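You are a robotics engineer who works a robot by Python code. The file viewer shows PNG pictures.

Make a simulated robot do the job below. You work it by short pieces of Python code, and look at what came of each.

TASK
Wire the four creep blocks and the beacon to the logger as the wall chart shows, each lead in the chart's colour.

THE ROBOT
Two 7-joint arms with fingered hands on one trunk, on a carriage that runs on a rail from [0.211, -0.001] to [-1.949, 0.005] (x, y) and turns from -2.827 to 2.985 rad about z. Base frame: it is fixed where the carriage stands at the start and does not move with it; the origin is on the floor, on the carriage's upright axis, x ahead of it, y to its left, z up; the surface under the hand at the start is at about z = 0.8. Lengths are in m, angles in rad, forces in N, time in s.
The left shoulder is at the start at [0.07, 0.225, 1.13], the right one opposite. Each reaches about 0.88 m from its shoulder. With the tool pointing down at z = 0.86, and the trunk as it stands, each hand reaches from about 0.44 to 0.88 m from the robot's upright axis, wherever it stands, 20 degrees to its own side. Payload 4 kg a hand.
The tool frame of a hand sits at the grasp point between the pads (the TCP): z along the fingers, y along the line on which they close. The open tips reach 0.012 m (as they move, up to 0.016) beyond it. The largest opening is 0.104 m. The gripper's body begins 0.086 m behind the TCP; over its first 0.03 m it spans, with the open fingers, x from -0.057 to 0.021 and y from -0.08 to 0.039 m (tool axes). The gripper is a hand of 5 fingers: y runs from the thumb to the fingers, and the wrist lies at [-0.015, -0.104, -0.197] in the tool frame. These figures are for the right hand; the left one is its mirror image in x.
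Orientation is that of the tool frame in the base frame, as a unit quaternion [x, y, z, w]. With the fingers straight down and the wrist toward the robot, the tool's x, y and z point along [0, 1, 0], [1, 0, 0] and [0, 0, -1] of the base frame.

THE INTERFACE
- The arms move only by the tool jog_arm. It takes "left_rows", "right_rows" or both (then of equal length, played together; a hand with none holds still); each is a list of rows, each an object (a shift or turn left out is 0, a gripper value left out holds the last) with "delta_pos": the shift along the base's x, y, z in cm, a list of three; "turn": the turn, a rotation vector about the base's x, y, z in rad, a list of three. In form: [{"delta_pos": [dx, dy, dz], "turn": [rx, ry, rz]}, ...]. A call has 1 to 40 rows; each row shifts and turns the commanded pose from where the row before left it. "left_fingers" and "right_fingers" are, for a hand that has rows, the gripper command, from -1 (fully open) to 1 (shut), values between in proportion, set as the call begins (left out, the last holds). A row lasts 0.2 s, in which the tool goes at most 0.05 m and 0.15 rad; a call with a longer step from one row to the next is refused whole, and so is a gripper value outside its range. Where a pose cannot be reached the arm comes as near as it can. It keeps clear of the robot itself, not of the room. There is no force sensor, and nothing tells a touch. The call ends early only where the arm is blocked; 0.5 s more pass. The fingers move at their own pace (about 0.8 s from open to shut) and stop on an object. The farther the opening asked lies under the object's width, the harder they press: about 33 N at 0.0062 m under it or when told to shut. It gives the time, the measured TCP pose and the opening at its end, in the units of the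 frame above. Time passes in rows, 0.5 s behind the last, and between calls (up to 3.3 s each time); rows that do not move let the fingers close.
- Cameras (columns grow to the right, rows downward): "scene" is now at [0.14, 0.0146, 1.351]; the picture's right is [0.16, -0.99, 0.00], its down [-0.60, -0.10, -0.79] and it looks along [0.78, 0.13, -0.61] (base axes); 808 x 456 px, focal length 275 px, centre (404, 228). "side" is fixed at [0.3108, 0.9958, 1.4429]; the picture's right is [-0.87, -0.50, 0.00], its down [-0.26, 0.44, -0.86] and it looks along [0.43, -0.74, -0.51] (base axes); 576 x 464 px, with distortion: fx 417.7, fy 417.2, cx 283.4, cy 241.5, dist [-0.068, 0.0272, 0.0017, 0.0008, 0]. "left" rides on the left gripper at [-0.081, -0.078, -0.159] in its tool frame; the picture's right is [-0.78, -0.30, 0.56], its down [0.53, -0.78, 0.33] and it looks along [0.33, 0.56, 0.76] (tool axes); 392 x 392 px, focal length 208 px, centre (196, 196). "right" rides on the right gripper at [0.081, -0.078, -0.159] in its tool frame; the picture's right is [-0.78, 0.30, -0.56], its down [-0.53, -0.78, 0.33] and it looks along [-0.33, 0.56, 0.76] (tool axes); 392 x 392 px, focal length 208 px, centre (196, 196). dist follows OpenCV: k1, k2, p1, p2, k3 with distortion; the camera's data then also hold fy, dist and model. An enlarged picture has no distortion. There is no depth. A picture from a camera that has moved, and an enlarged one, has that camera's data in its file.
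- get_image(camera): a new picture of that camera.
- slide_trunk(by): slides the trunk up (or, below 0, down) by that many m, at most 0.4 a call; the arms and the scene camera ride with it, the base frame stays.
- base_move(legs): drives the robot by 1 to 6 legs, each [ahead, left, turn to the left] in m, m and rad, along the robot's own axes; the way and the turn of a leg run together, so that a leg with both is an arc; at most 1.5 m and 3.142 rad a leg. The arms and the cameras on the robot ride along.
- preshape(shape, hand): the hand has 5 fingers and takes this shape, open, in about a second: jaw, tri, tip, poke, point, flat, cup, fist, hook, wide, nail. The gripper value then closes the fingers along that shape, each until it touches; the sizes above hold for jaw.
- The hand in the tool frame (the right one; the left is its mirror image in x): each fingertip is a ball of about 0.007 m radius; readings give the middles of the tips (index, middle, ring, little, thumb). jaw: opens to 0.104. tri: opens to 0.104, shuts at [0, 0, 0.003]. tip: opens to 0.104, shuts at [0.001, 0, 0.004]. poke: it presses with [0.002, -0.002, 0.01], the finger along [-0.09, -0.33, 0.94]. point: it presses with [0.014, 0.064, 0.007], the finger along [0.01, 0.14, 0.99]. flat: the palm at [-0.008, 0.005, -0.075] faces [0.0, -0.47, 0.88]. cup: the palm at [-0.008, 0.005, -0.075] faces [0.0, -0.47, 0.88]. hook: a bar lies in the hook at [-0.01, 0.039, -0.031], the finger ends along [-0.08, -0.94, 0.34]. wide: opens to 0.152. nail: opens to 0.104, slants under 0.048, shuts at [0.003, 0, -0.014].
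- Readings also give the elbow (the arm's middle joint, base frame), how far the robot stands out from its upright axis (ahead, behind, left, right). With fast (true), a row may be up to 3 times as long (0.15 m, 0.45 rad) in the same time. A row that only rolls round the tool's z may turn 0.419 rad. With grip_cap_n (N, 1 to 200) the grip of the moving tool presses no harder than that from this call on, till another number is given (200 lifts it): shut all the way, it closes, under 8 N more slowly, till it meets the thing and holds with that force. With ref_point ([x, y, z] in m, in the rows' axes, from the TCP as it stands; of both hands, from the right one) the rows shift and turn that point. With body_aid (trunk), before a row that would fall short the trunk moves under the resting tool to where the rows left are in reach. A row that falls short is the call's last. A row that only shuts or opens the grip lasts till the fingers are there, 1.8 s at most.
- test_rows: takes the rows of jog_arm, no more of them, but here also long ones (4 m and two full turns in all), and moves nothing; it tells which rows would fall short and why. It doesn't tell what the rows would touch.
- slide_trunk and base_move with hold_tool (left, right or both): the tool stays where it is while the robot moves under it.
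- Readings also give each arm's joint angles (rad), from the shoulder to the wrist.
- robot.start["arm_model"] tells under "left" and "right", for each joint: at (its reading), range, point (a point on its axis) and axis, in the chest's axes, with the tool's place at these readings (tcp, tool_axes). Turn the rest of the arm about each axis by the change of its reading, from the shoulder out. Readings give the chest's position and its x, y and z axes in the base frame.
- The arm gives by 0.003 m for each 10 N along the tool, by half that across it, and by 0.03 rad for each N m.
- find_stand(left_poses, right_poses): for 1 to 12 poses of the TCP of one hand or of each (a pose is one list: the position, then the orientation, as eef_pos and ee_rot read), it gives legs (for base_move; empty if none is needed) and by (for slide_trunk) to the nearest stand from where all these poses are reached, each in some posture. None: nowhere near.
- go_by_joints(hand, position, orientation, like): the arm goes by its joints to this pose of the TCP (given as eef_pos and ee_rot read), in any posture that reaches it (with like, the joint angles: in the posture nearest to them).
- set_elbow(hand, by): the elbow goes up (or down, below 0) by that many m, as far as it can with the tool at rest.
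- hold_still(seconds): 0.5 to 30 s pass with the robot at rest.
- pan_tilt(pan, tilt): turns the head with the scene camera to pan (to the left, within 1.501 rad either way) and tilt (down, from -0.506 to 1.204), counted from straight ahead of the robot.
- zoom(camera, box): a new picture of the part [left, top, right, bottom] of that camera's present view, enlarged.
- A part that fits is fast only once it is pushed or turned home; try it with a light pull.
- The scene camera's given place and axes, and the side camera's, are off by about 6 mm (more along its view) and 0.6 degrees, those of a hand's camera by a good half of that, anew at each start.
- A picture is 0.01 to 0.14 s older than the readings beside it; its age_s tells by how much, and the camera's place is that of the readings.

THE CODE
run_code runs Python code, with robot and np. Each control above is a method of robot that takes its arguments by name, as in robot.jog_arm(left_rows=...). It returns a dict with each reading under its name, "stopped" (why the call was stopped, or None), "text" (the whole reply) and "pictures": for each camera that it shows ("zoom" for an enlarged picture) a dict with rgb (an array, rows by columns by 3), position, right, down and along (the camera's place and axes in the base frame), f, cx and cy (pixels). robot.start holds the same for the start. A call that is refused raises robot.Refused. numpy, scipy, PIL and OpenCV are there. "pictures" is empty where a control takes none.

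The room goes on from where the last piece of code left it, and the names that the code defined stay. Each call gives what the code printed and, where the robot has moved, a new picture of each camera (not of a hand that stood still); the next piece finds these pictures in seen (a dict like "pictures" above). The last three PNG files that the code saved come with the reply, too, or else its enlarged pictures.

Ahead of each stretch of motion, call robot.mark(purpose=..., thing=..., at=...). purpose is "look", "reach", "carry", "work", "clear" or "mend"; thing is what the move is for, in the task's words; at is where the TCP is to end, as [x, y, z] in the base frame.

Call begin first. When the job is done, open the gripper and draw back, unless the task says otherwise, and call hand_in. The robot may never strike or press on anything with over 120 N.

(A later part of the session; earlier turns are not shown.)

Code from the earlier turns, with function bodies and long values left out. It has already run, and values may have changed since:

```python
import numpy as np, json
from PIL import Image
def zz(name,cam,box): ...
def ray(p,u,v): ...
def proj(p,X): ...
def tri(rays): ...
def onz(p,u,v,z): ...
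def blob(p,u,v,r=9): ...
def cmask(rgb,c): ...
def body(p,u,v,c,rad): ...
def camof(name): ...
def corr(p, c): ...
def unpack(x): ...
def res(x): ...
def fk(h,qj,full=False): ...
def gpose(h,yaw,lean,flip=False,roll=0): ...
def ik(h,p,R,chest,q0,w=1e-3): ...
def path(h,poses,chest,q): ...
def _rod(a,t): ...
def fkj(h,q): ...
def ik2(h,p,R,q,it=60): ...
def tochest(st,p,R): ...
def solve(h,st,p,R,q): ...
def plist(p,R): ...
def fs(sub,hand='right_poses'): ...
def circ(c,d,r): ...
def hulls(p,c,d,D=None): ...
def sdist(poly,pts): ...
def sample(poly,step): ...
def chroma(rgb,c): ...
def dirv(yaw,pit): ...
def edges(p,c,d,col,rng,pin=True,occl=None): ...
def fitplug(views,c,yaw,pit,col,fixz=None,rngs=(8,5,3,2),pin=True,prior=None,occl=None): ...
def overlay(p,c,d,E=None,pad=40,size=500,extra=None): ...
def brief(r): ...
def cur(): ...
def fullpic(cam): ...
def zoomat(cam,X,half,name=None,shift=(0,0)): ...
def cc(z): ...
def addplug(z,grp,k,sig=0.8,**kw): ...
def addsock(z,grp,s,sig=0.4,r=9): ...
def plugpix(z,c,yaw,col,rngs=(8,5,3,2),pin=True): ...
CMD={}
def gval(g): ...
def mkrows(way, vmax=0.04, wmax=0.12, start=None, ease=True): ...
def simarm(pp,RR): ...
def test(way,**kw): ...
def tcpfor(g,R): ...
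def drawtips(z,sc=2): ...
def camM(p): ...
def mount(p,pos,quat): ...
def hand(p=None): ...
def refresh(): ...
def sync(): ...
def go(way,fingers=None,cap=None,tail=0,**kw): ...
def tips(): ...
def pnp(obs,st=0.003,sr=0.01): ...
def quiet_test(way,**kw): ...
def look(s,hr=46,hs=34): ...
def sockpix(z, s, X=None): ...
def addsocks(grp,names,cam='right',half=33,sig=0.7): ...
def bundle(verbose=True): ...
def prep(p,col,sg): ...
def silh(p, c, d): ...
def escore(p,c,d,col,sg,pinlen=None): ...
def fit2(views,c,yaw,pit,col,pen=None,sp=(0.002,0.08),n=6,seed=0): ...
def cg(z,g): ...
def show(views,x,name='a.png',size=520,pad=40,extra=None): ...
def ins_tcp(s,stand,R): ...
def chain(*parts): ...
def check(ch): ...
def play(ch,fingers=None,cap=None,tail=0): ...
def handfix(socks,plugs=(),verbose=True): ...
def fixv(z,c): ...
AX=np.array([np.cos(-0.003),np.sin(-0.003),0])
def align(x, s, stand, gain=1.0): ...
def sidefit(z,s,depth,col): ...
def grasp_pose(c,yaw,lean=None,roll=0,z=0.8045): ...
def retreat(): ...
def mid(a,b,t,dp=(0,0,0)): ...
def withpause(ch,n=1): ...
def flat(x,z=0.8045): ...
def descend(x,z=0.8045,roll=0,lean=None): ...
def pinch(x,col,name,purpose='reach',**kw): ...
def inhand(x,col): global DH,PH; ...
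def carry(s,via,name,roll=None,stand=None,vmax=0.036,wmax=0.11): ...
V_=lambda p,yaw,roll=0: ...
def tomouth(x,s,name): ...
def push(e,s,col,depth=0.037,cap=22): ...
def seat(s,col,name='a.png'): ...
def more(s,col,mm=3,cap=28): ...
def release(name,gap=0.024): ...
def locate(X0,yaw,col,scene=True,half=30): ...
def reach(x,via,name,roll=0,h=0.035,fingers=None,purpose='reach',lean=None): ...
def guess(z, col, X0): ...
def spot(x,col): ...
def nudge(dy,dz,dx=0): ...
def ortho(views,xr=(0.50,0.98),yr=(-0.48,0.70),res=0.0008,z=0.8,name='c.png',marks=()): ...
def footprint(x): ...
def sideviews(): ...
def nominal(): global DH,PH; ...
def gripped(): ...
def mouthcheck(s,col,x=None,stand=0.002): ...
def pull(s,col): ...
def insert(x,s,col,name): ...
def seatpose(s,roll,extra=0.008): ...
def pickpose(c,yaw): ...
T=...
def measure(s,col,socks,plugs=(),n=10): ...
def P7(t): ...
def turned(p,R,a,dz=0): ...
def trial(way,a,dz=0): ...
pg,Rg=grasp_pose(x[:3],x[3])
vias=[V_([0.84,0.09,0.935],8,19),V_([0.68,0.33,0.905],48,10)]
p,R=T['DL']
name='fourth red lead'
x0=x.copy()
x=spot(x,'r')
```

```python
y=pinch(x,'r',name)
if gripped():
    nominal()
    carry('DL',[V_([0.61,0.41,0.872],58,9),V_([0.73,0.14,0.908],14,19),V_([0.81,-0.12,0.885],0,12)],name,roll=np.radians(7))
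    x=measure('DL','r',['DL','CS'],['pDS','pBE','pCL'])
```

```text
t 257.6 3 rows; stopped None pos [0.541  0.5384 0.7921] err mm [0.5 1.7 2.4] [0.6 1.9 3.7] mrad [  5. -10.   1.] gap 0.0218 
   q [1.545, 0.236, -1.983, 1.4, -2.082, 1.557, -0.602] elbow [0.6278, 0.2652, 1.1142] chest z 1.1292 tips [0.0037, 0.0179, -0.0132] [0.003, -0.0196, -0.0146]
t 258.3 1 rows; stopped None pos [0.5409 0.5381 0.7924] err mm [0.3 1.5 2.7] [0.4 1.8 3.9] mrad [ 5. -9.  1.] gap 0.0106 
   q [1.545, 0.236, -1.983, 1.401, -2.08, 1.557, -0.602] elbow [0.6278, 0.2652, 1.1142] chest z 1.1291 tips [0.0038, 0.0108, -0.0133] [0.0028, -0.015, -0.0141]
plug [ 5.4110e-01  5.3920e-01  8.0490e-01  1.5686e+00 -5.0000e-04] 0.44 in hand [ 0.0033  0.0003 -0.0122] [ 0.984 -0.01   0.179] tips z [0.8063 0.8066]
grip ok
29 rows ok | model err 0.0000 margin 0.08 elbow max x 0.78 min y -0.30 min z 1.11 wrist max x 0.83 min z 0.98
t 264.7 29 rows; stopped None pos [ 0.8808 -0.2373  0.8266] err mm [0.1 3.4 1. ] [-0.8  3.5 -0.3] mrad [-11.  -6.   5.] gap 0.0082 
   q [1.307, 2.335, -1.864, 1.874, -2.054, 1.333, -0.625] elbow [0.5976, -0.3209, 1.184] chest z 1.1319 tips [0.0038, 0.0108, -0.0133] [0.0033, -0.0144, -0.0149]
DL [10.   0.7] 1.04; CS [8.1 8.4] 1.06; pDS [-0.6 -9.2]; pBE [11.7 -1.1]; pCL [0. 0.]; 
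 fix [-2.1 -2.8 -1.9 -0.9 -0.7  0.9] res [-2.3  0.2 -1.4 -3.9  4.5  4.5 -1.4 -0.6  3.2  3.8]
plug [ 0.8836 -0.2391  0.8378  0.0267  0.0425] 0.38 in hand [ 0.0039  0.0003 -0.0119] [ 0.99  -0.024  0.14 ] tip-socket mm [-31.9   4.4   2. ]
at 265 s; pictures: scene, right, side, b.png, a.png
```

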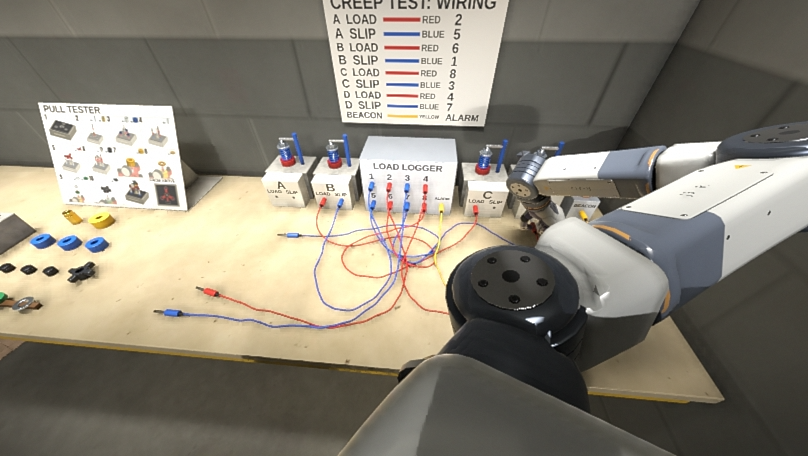

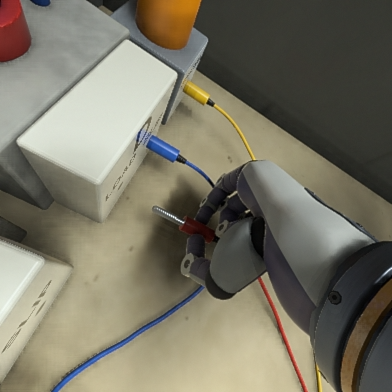

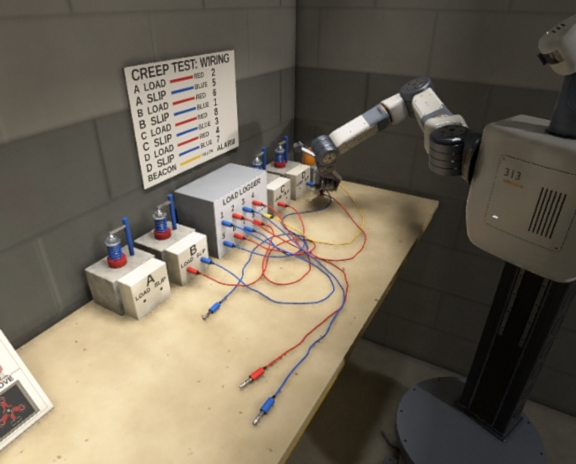

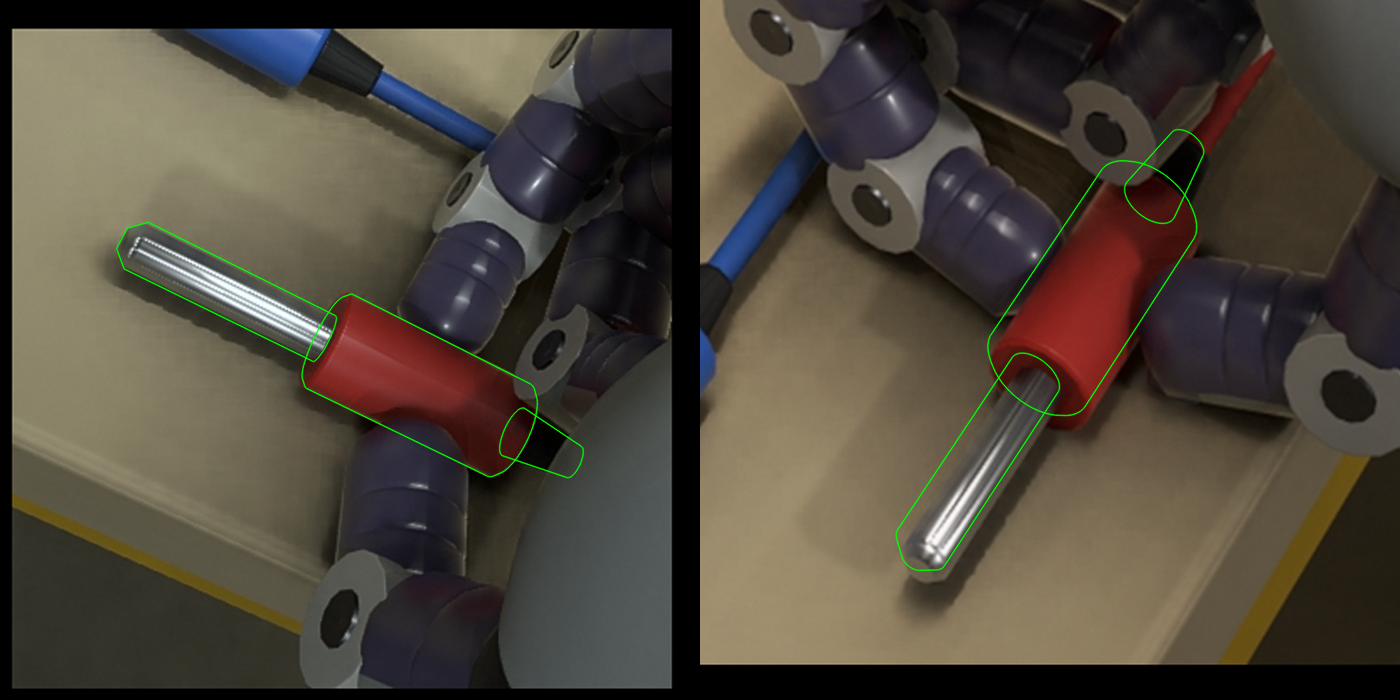

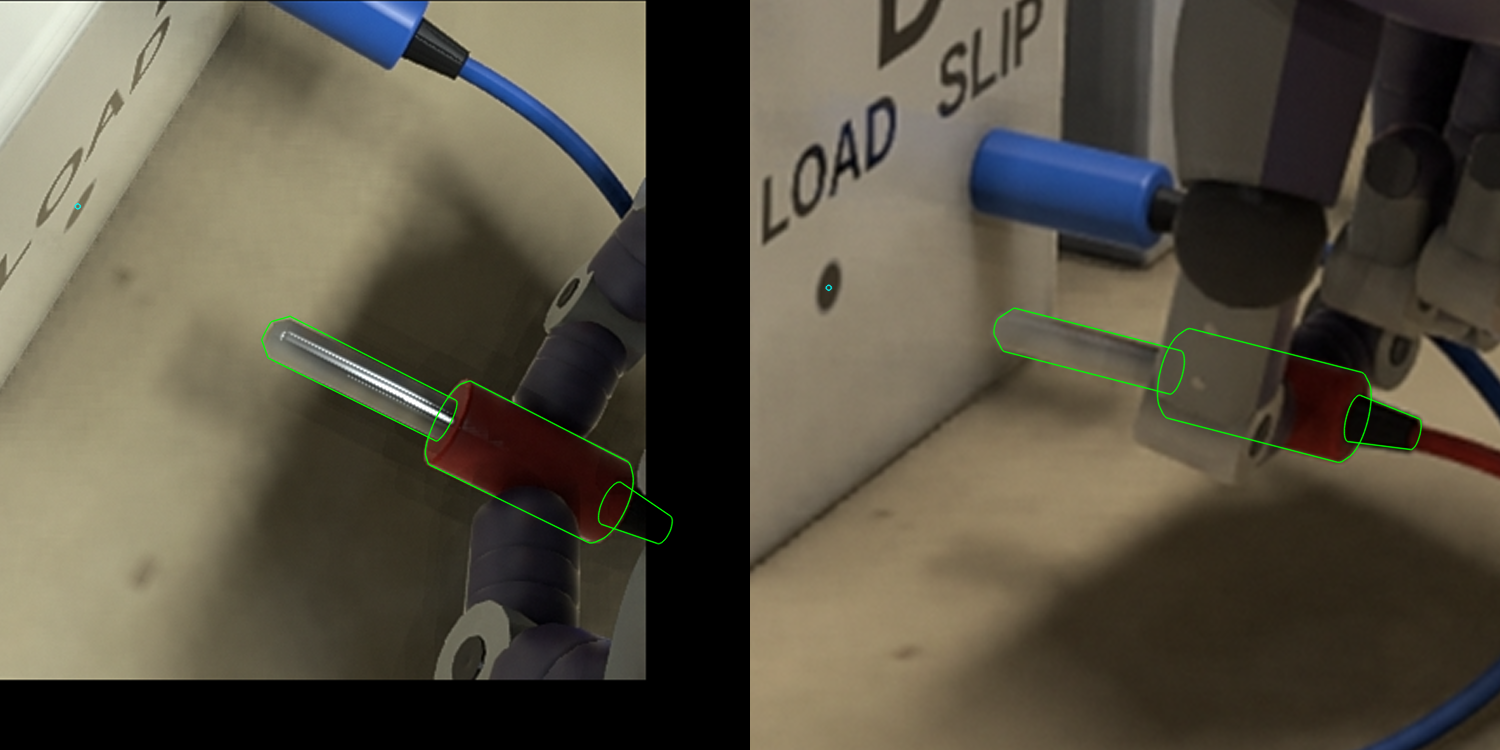

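```python
x=measure('DL','r',['DL','CS'],['pBE'])
pe,Re=align(x,'DL',0.003)
ch=chain(([(pe-0.012*AX,Re),(pe,Re),(pe+0.043*AX,Re)],0.011));ok=check(ch)
```

```text
DL [10.   0.7] 1.04; CS [8.1 8.3] 1.06; pBE [11.7 -1.1]; 
 fix [ 0.4 -1.5 -0.5 -1.6 -0.2  1.3] res [-0.1  0.6  0.  -0.4 -0.8 -0.2]
plug [ 0.8838 -0.2393  0.8377  0.0407  0.0498] 0.39 in hand [ 0.0038  0.0004 -0.0124] [ 0.99  -0.039  0.135] tip-socket mm [-31.7   4.8   2.2]
7 rows ok | model err 0.0000 margin 0.24 elbow max x 0.68 min y -0.31 min z 1.20 wrist max x 0.92 min z 1.03
at 265 s; pictures: scene, side, a.png
```

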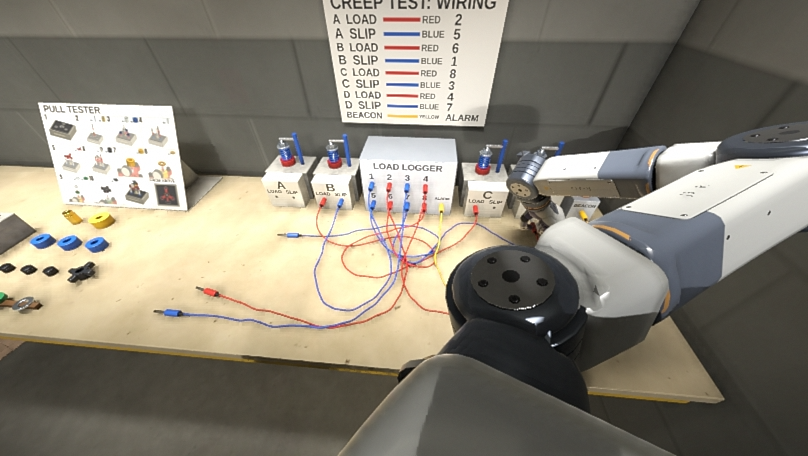

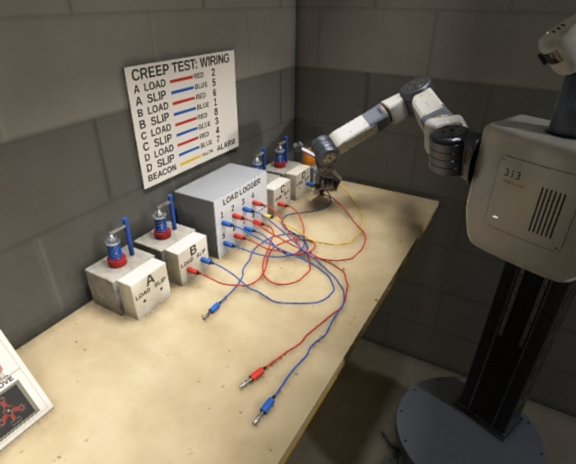

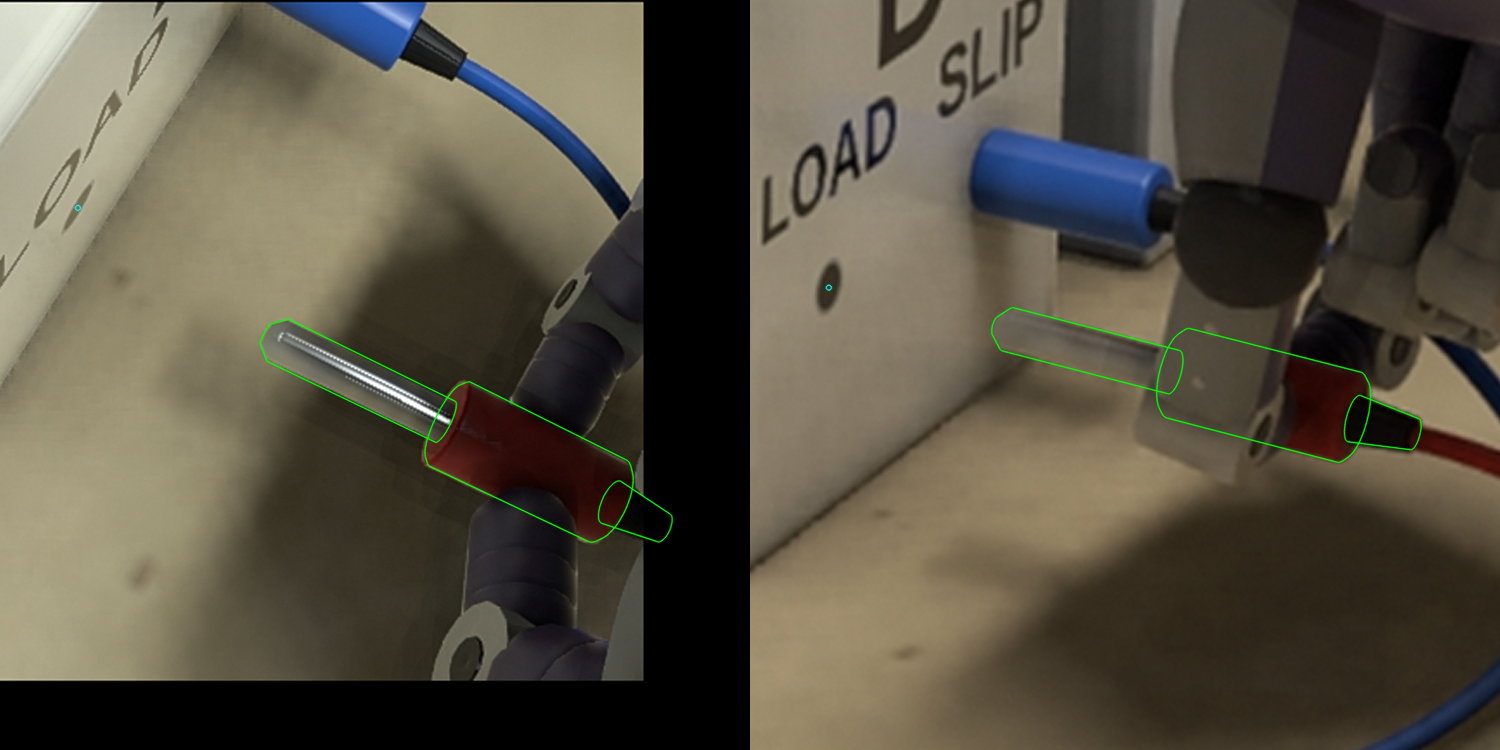

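```python
x[3]=0.033;x[4]=0.045
if ok: e=insert(x,'DL','r',name)
```

```text
t 265.7 3 rows; stopped None pos [ 0.911  -0.2418  0.8247] err mm [ 2.3  1.6 -1.1] [ 0.   3.1 -0.5] mrad [-9. -2.  4.] gap 0.009 
   q [1.304, 2.248, -1.838, 1.719, -1.96, 1.361, -0.7] elbow [0.6291, -0.3035, 1.1832] chest z 1.1319 tips [0.0038, 0.0108, -0.0133] [0.0033, -0.0144, -0.0149]
tip-socket mm [-2.3 -0.1  0.4] least miss [-2.1 -0.2  0.3] yaw,pitch [-0.001  0.009] 0.25
t 267.9 9 rows; stopped None pos [ 0.9465 -0.2421  0.8255] err mm [-3.8  1.3 -0.1] [-5.2  2.1  1.5] mrad [-10.  -3.  -0.] gap 0.0062 
   q [1.318, 2.161, -1.831, 1.564, -1.929, 1.356, -0.771] elbow [0.6497, -0.2877, 1.1691] chest z 1.132 tips [0.0036, 0.0089, -0.0143] [0.0008, -0.0117, -0.0161]
depth mm 30.5 dz 0.4 yaw,pitch [ 0.004 -0.021] 0.16
t 269.5 2 rows; stopped None pos [ 0.943  -0.241   0.8258] err mm [1.4 2.4 0.2] [0.2 2.2 1.1] mrad [-9. -3.  4.] gap 0.0079 
   q [1.328, 2.178, -1.827, 1.588, -1.943, 1.367, -0.766] elbow [0.646, -0.2886, 1.1699] chest z 1.1313 tips [0.0043, 0.01, -0.0124] [0.0035, -0.0142, -0.0155]
depth mm 30.6 dz -0.2 yaw,pitch [-0.003  0.007] 0.17
at 270 s; pictures: scene, right, side, c.png, a.png, b.png
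```

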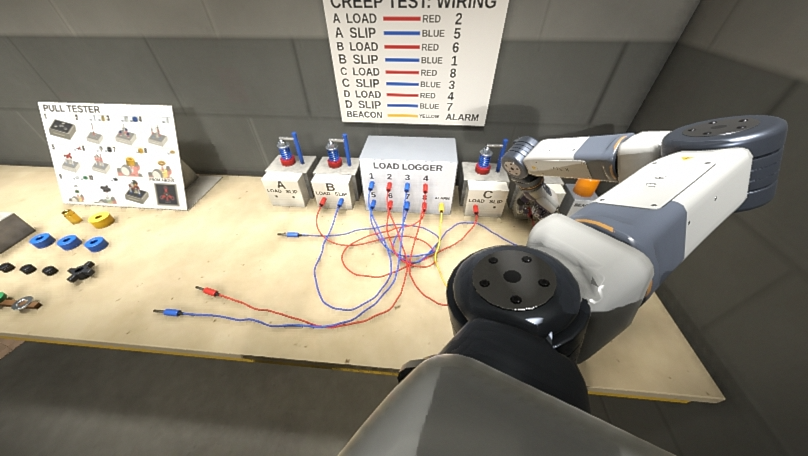

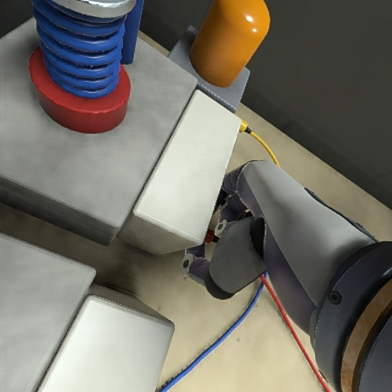

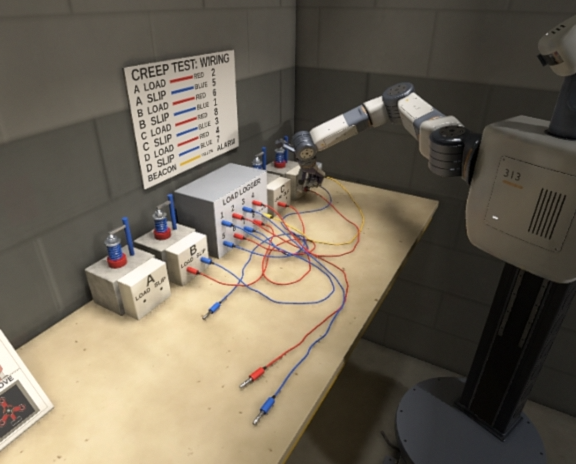

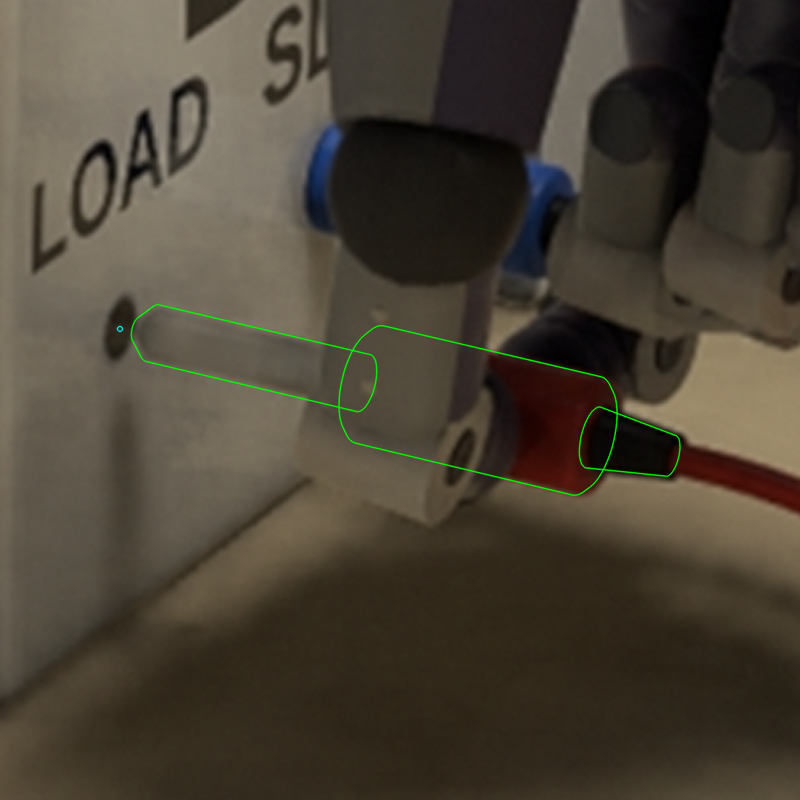

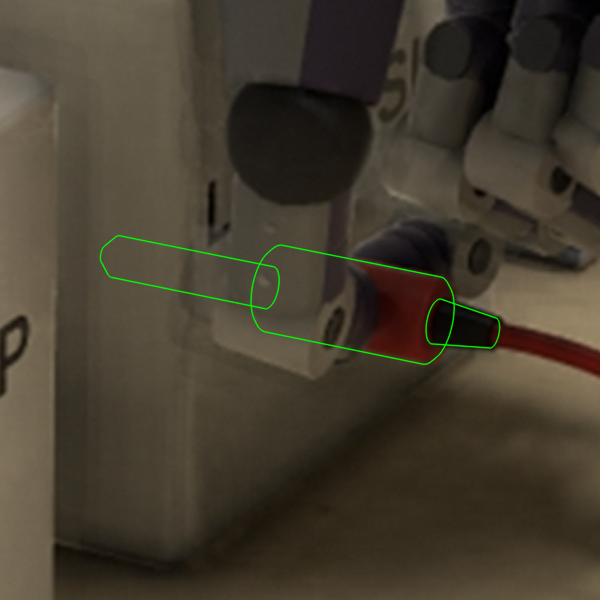

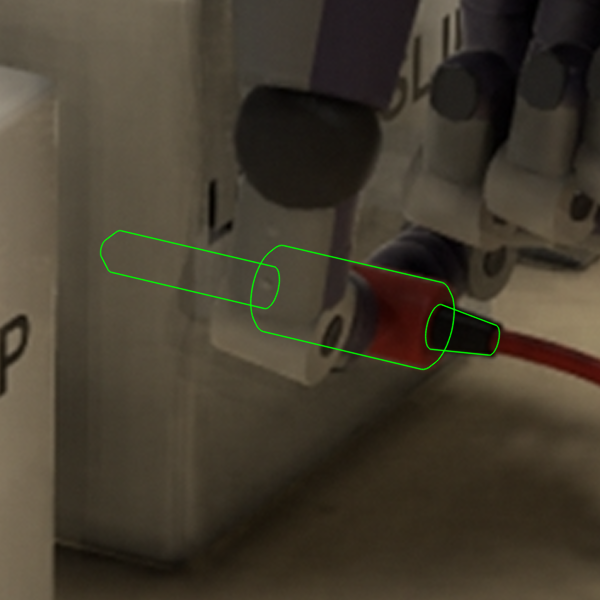

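```python
release(name,gap=0.021)
x=locate(np.array([0.579,0.583,0.8045]),1.55,'b')
ortho(sideviews(),marks=footprint(x),name='a.png',z=0.802)
pg,Rg=grasp_pose(x[:3],x[3]);print(pg,CMD['p'])
vias=[V_([0.83,-0.17,0.888],0,11),V_([0.74,0.12,0.908],14,19),V_([0.64,0.42,0.875],58,9)]
ok=check(chain((vias+[(pg+[0,0,0.035],Rg)],0.042,dict(wmax=0.135)),([(pg,Rg)],0.012)))
Image.fromarray(zoomat('side',np.array([0.92,-0.24,0.83]),36)['rgb']).resize((864,696)).save('b.png')
```

```text
t 271.3 3 rows; stopped None pos [ 0.9298 -0.2463  0.8523] err mm [ 1.9  0.3 -0.8] [0.4 1.8 0.5] mrad [-10.  -3.   2.] gap 0.0221 
   q [1.288, 2.243, -1.747, 1.66, -1.927, 1.412, -0.78] elbow [0.6328, -0.2985, 1.1826] chest z 1.1313 tips [0.0026, 0.0182, -0.0142] [0.0023, -0.019, -0.0152]
located [ 0.5825  0.5865  0.8044  1.5494 -0.0039] 0.55
[0.5831921  0.58456809 0.78969934] [ 0.9278313  -0.24661236  0.85317976]
26 rows ok | model err 0.0225 margin 0.00 elbow max x 0.78 min y -0.30 min z 1.08 wrist max x 0.89 min z 0.98
at 271 s; pictures: scene, right, side, c.png, a.png, b.png
```

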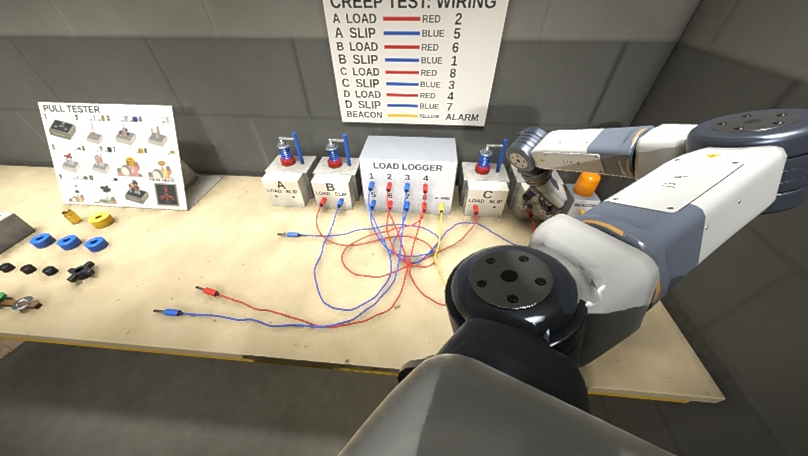

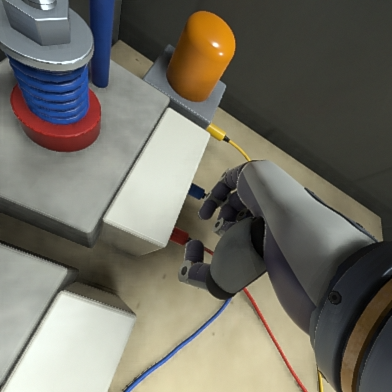

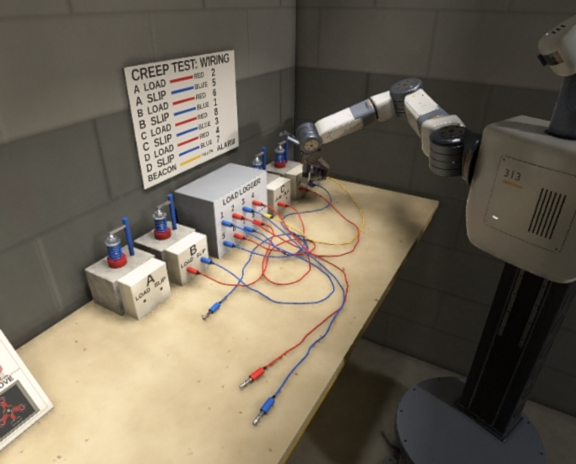

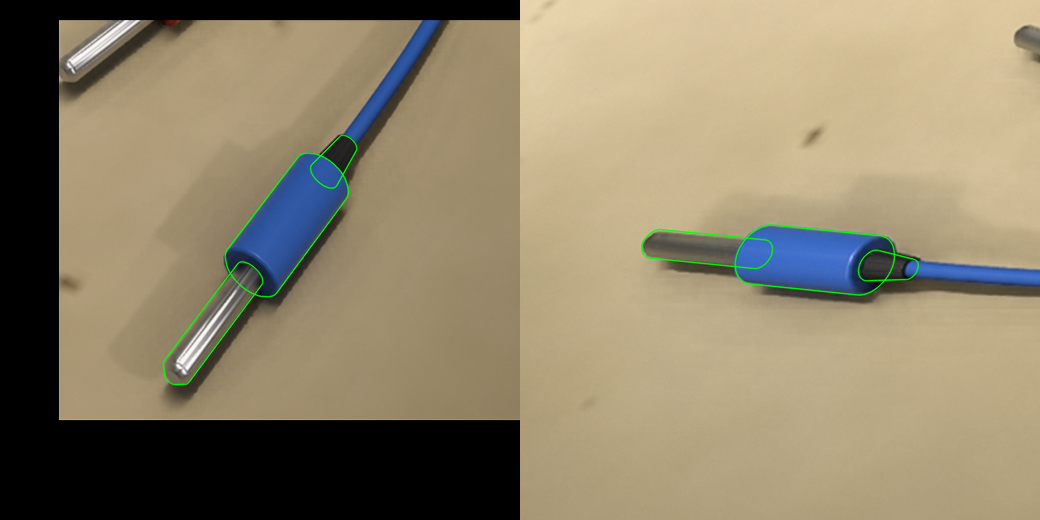

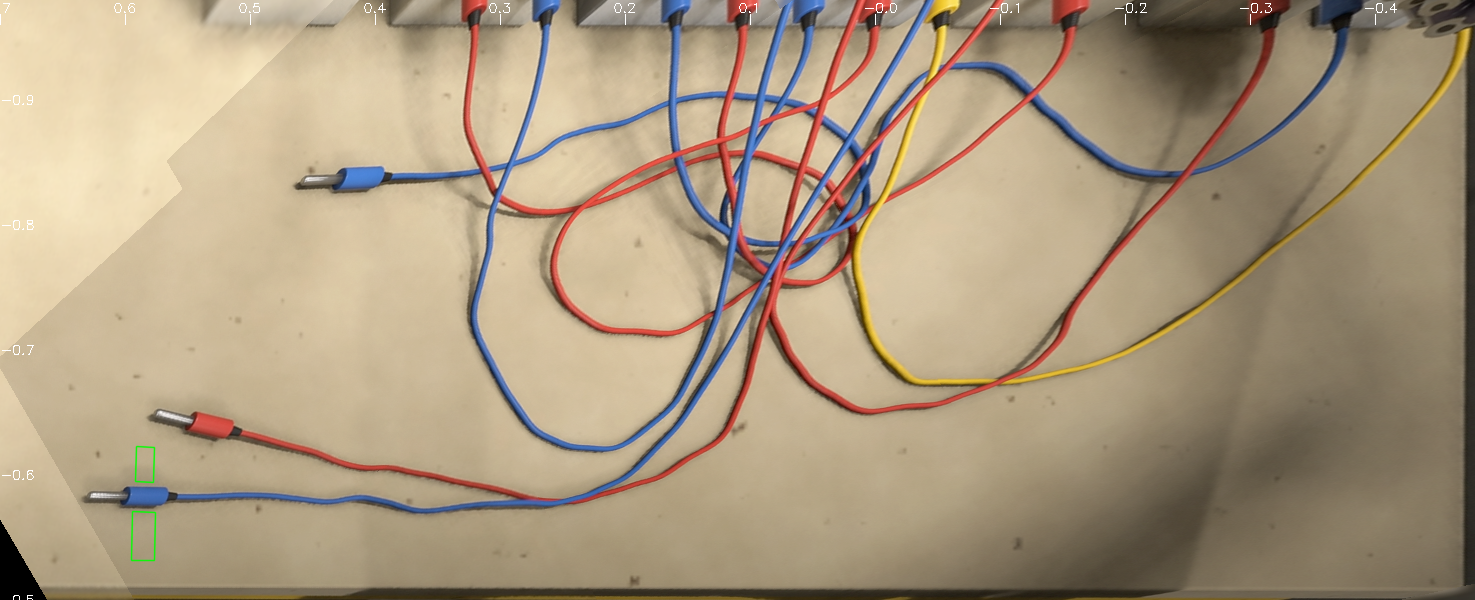

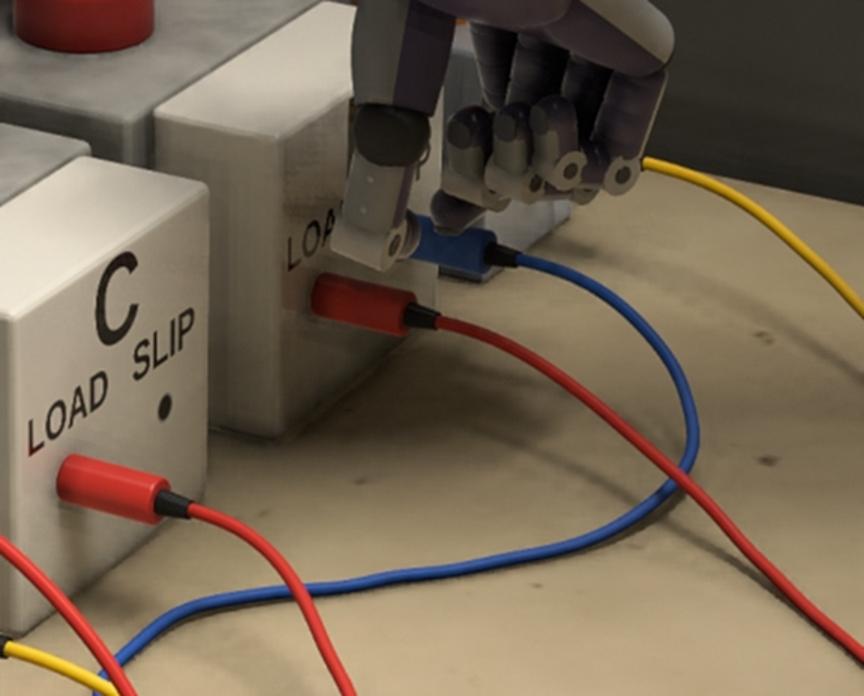

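```python
name='fourth blue lead';x0=x.copy()
reach(x,vias,name,fingers=gval(0.022))
x=spot(x,'b');print(x0.round(4))
```

```text
23 rows ok | model err 0.0225 margin 0.00 elbow max x 0.78 min y -0.30 min z 1.08 wrist max x 0.89 min z 1.02
t 276.4 23 rows; stopped None pos [0.5855 0.5857 0.8241] err mm [ 2.3  1.2 -0.6] [1.6 0.  0.6] mrad [  1. -10.   4.] gap 0.0221 
   q [1.564, 0.216, -1.943, 1.18, -2.058, 1.506, -0.806] elbow [0.6192, 0.2695, 1.1216] chest z 1.1319 tips [0.0026, 0.0182, -0.0142] [0.0023, -0.019, -0.0152]
spot [ 0.5843  0.5868  0.8045  1.6089 -0.    ] 0.38
[ 0.5825  0.5865  0.8044  1.5494 -0.0039]
at 276 s; pictures: scene, right, side, a.png
```

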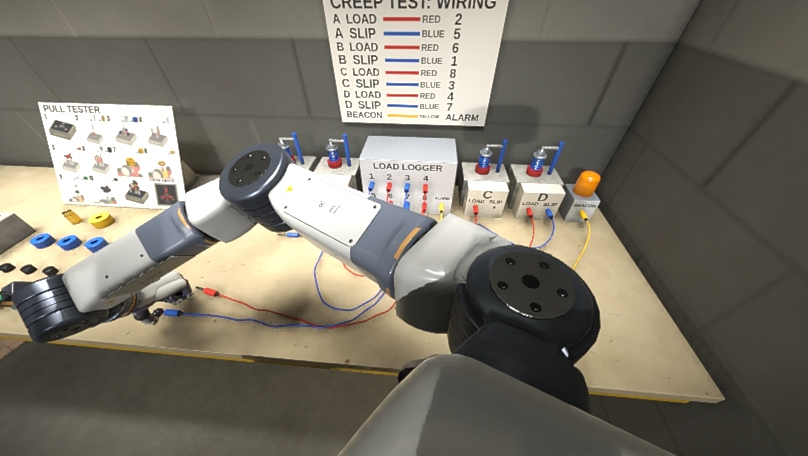

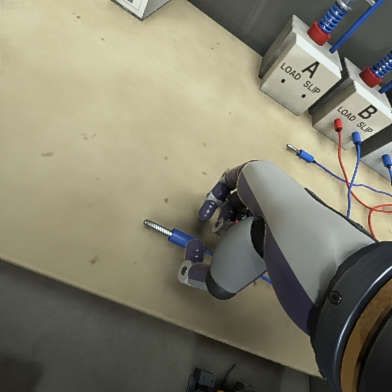

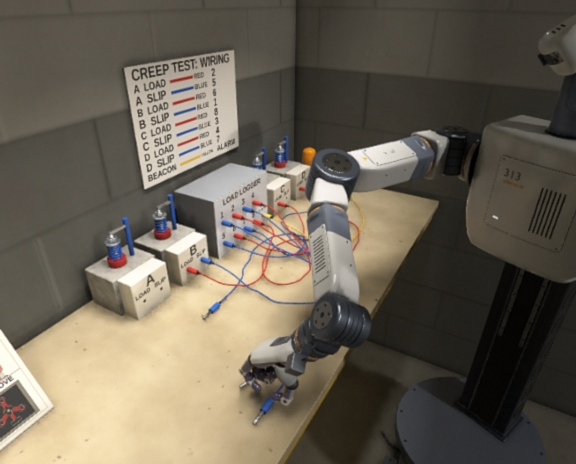

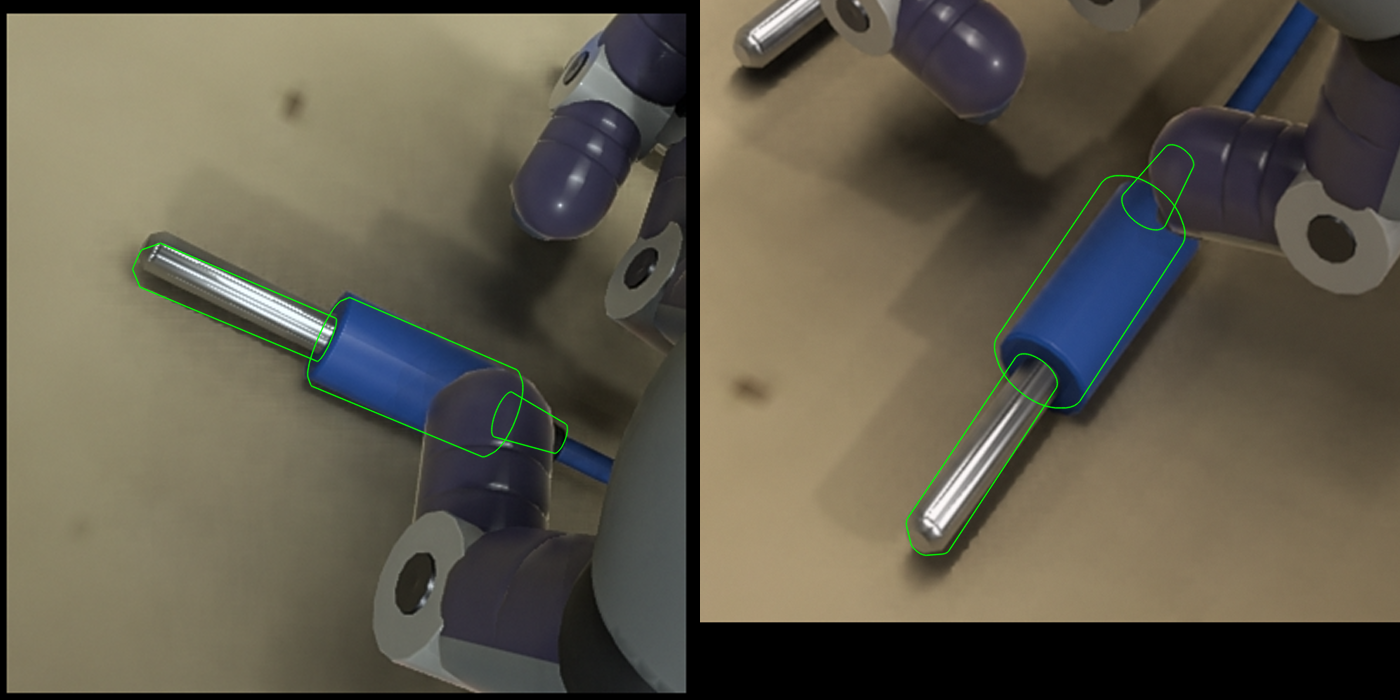

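```python
x[3]=1.553
y=pinch(x,'b',name)
if gripped():
    nominal()
    carry('CS',[V_([0.615,0.43,0.872],58,9),V_([0.73,0.15,0.908],14,19),V_([0.80,-0.07,0.885],0,18)],name,roll=np.radians(18))
    x=measure('CS','b',['CS'],['pCL','pDL','pDS'])
```

```text
t 277.5 3 rows; stopped None pos [0.5835 0.5841 0.7914] err mm [0.3 1.  1.7] [0.3 0.7 2.9] mrad [  6. -10.  -1.] gap 0.0224 
   q [1.508, 0.195, -1.963, 1.14, -2.087, 1.464, -0.782] elbow [0.6154, 0.2745, 1.105] chest z 1.1314 tips [0.0026, 0.0182, -0.0142] [0.0011, -0.0189, -0.0159]
t 278.2 1 rows; stopped None pos [0.5838 0.5841 0.7919] err mm [0.6 1.  2.2] [0.6 0.8 3.3] mrad [  7. -10.  -2.] gap 0.0118 
   q [1.51, 0.197, -1.962, 1.141, -2.087, 1.464, -0.78] elbow [0.6154, 0.2745, 1.105] chest z 1.1314 tips [0.0029, 0.012, -0.0129] [0.0017, -0.014, -0.0149]
plug [ 5.8480e-01  5.8640e-01  8.0490e-01  1.5728e+00 -3.0000e-04] 0.39 in hand [ 0.0046  0.001  -0.0124] [ 0.983 -0.021  0.18 ] tips z [0.8052 0.8067]
grip ok
27 rows ok | model err 0.0000 margin 0.10 elbow max x 0.78 min y -0.30 min z 1.10 wrist max x 0.83 min z 0.98
t 284.3 27 rows; stopped None pos [ 0.8834 -0.1435  0.8261] err mm [ 2.4 -1.4 -0. ] [0.  0.7 0.7] mrad [-11.  -3.   3.] gap 0.0095 
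   q [1.414, 2.272, -1.808, 1.939, -1.946, 1.379, -0.55] elbow [0.619, -0.3096, 1.1567] chest z 1.1305 tips [0.0039, 0.0113, -0.0127] [0.003, -0.0141, -0.0145]
CS [  2.  -10.4] 1.1; pCL [ 1.5 -8.2]; pDL [ 5.4 -8.6]; pDS [ 5.8 -9.6]; 
 fix [-0.9 -0.6 -1.9 -0.5  1.1  0.7] res [ 0.4  0.6 -0.  -0.4 -0.6 -0.4 -0.5  0. ]
plug [ 0.8863 -0.1461  0.8371  0.0165  0.0731] 0.26 in hand [ 0.0054 -0.     -0.0118] [ 0.993 -0.032  0.11 ] tip-socket mm [-29.5   0.8   2.7]
at 284 s; pictures: scene, right, side, b.png, a.png
```

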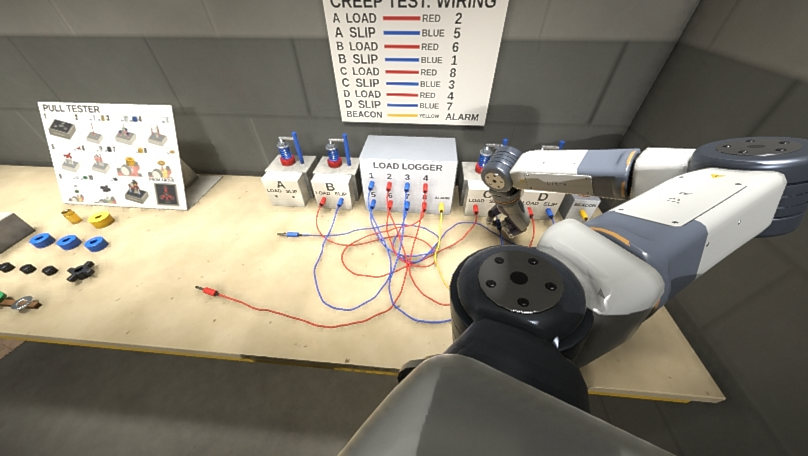

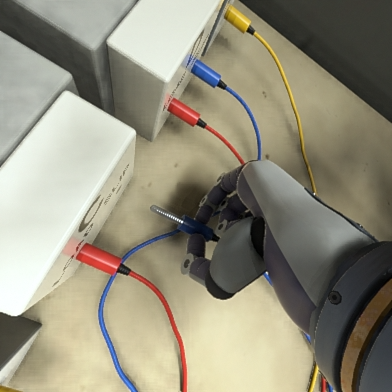

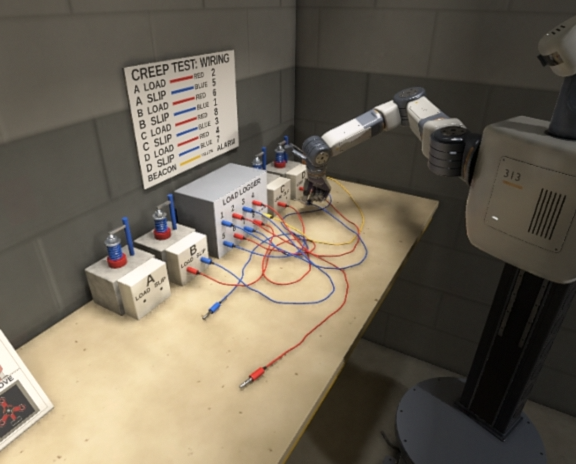

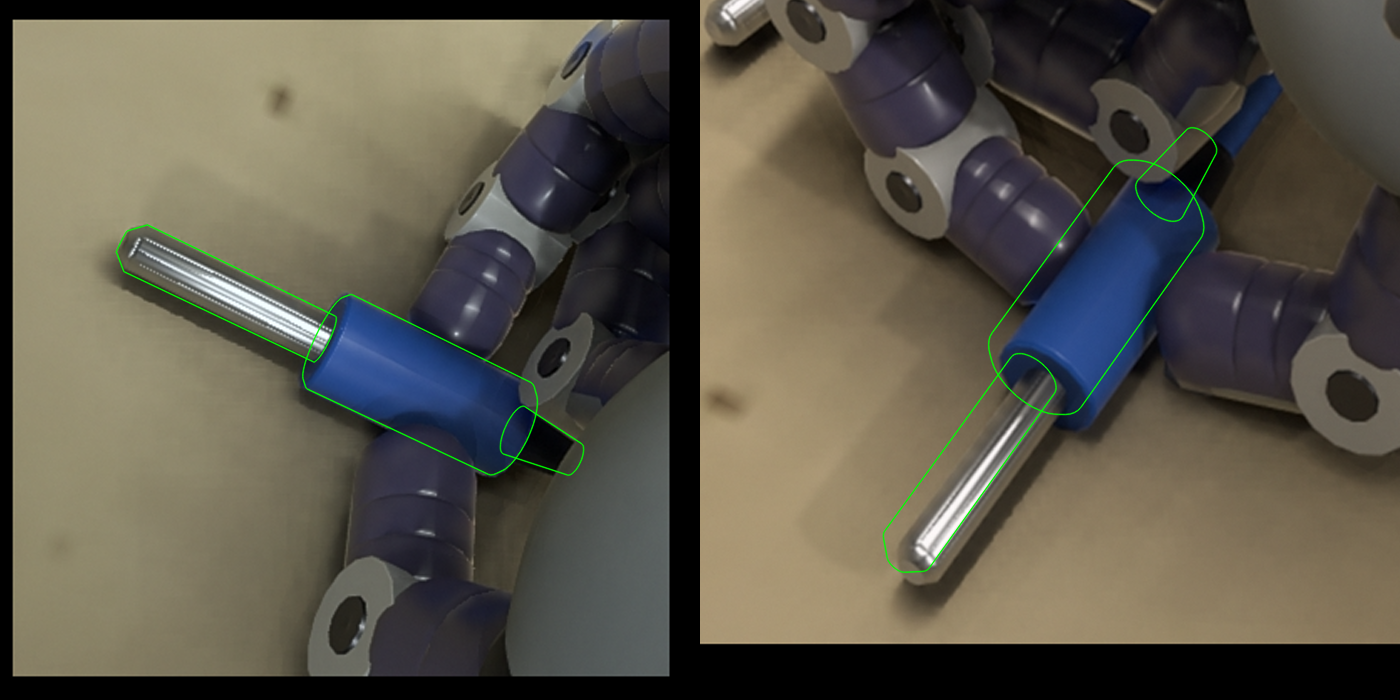

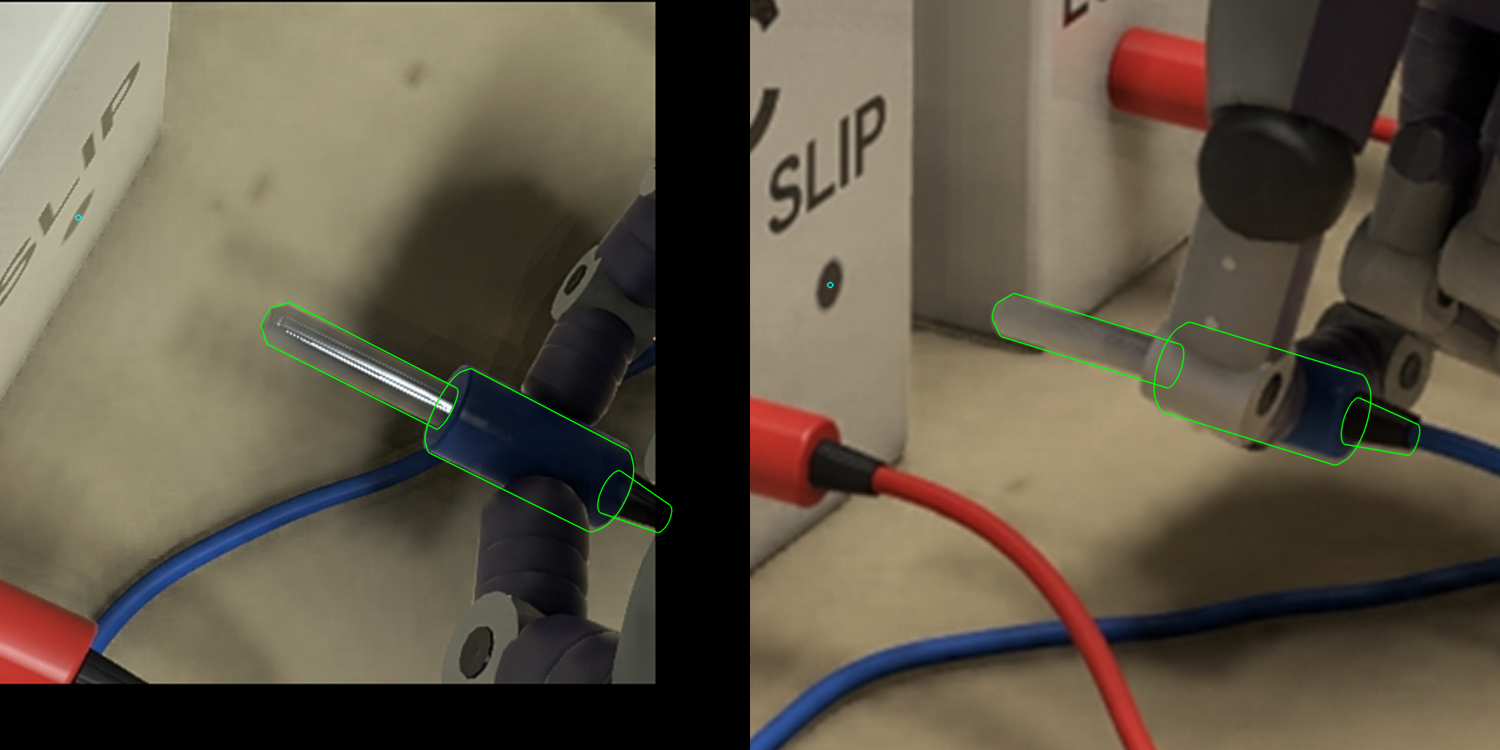

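```python
x[4]=0.065
pe,Re=align(x,'CS',0.003)
print('camera at seat',(pe+0.036*AX+Re@np.array([0.081,-0.078,-0.159])).round(3))
ch=chain(([(pe-0.012*AX,Re),(pe,Re),(pe+0.043*AX,Re)],0.011));ok=check(ch)
cam=pe+0.036*AX+Re@np.array([0.081,-0.078,-0.159])
if ok and cam[0]<1.018: e=insert(x,'CS','b',name)
```

```text
camera at seat [ 1.007 -0.122  1.01 ]
7 rows ok | model err 0.0000 margin 0.30 elbow max x 0.68 min y -0.31 min z 1.17 wrist max x 0.92 min z 1.04
t 285.4 3 rows; stopped None pos [ 0.9077 -0.1393  0.8266] err mm [ 1.   2.6 -0.5] [-0.3  2.4  0.4] mrad [-4. -7.  5.] gap 0.0086 
   q [1.414, 2.194, -1.773, 1.796, -1.855, 1.424, -0.634] elbow [0.643, -0.2949, 1.1525] chest z 1.1269 tips [0.0027, 0.0109, -0.013] [0.003, -0.0141, -0.0145]
tip-socket mm [-1.8  0.3 -0.5] least miss [-1.9  0.3 -0.5] yaw,pitch [ 0.002 -0.015] 0.18
t 287.5 9 rows; stopped None pos [ 0.9442 -0.1423  0.8268] err mm [-4.  -0.2 -0.7] [-4.9  0.8 -1. ] mrad [-5. -1. -1.] gap 0.0063 
   q [1.405, 2.105, -1.765, 1.634, -1.817, 1.408, -0.707] elbow [0.6657, -0.276, 1.1479] chest z 1.1279 tips [0.0043, 0.0105, -0.0132] [0.001, -0.0118, -0.017]
depth mm 31.0 dz 0.6 yaw,pitch [-0.003 -0.03 ] 0.12
t 288.3 2 rows; stopped None pos [ 0.9415 -0.1412  0.8268] err mm [ 2.   1.  -0.7] [ 1.9  0.7 -0.3] mrad [-6. -5. -0.] gap 0.0078 
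   q [1.424, 2.119, -1.772, 1.656, -1.833, 1.417, -0.7] elbow [0.6615, -0.2818, 1.149] chest z 1.1275 tips [0.0041, 0.0113, -0.0131] [0.0029, -0.0125, -0.015]
depth mm 31.7 dz 0.2 yaw,pitch [-0.001 -0.002] 0.14
at 288 s; pictures: scene, right, side, c.png, a.png, b.png
```

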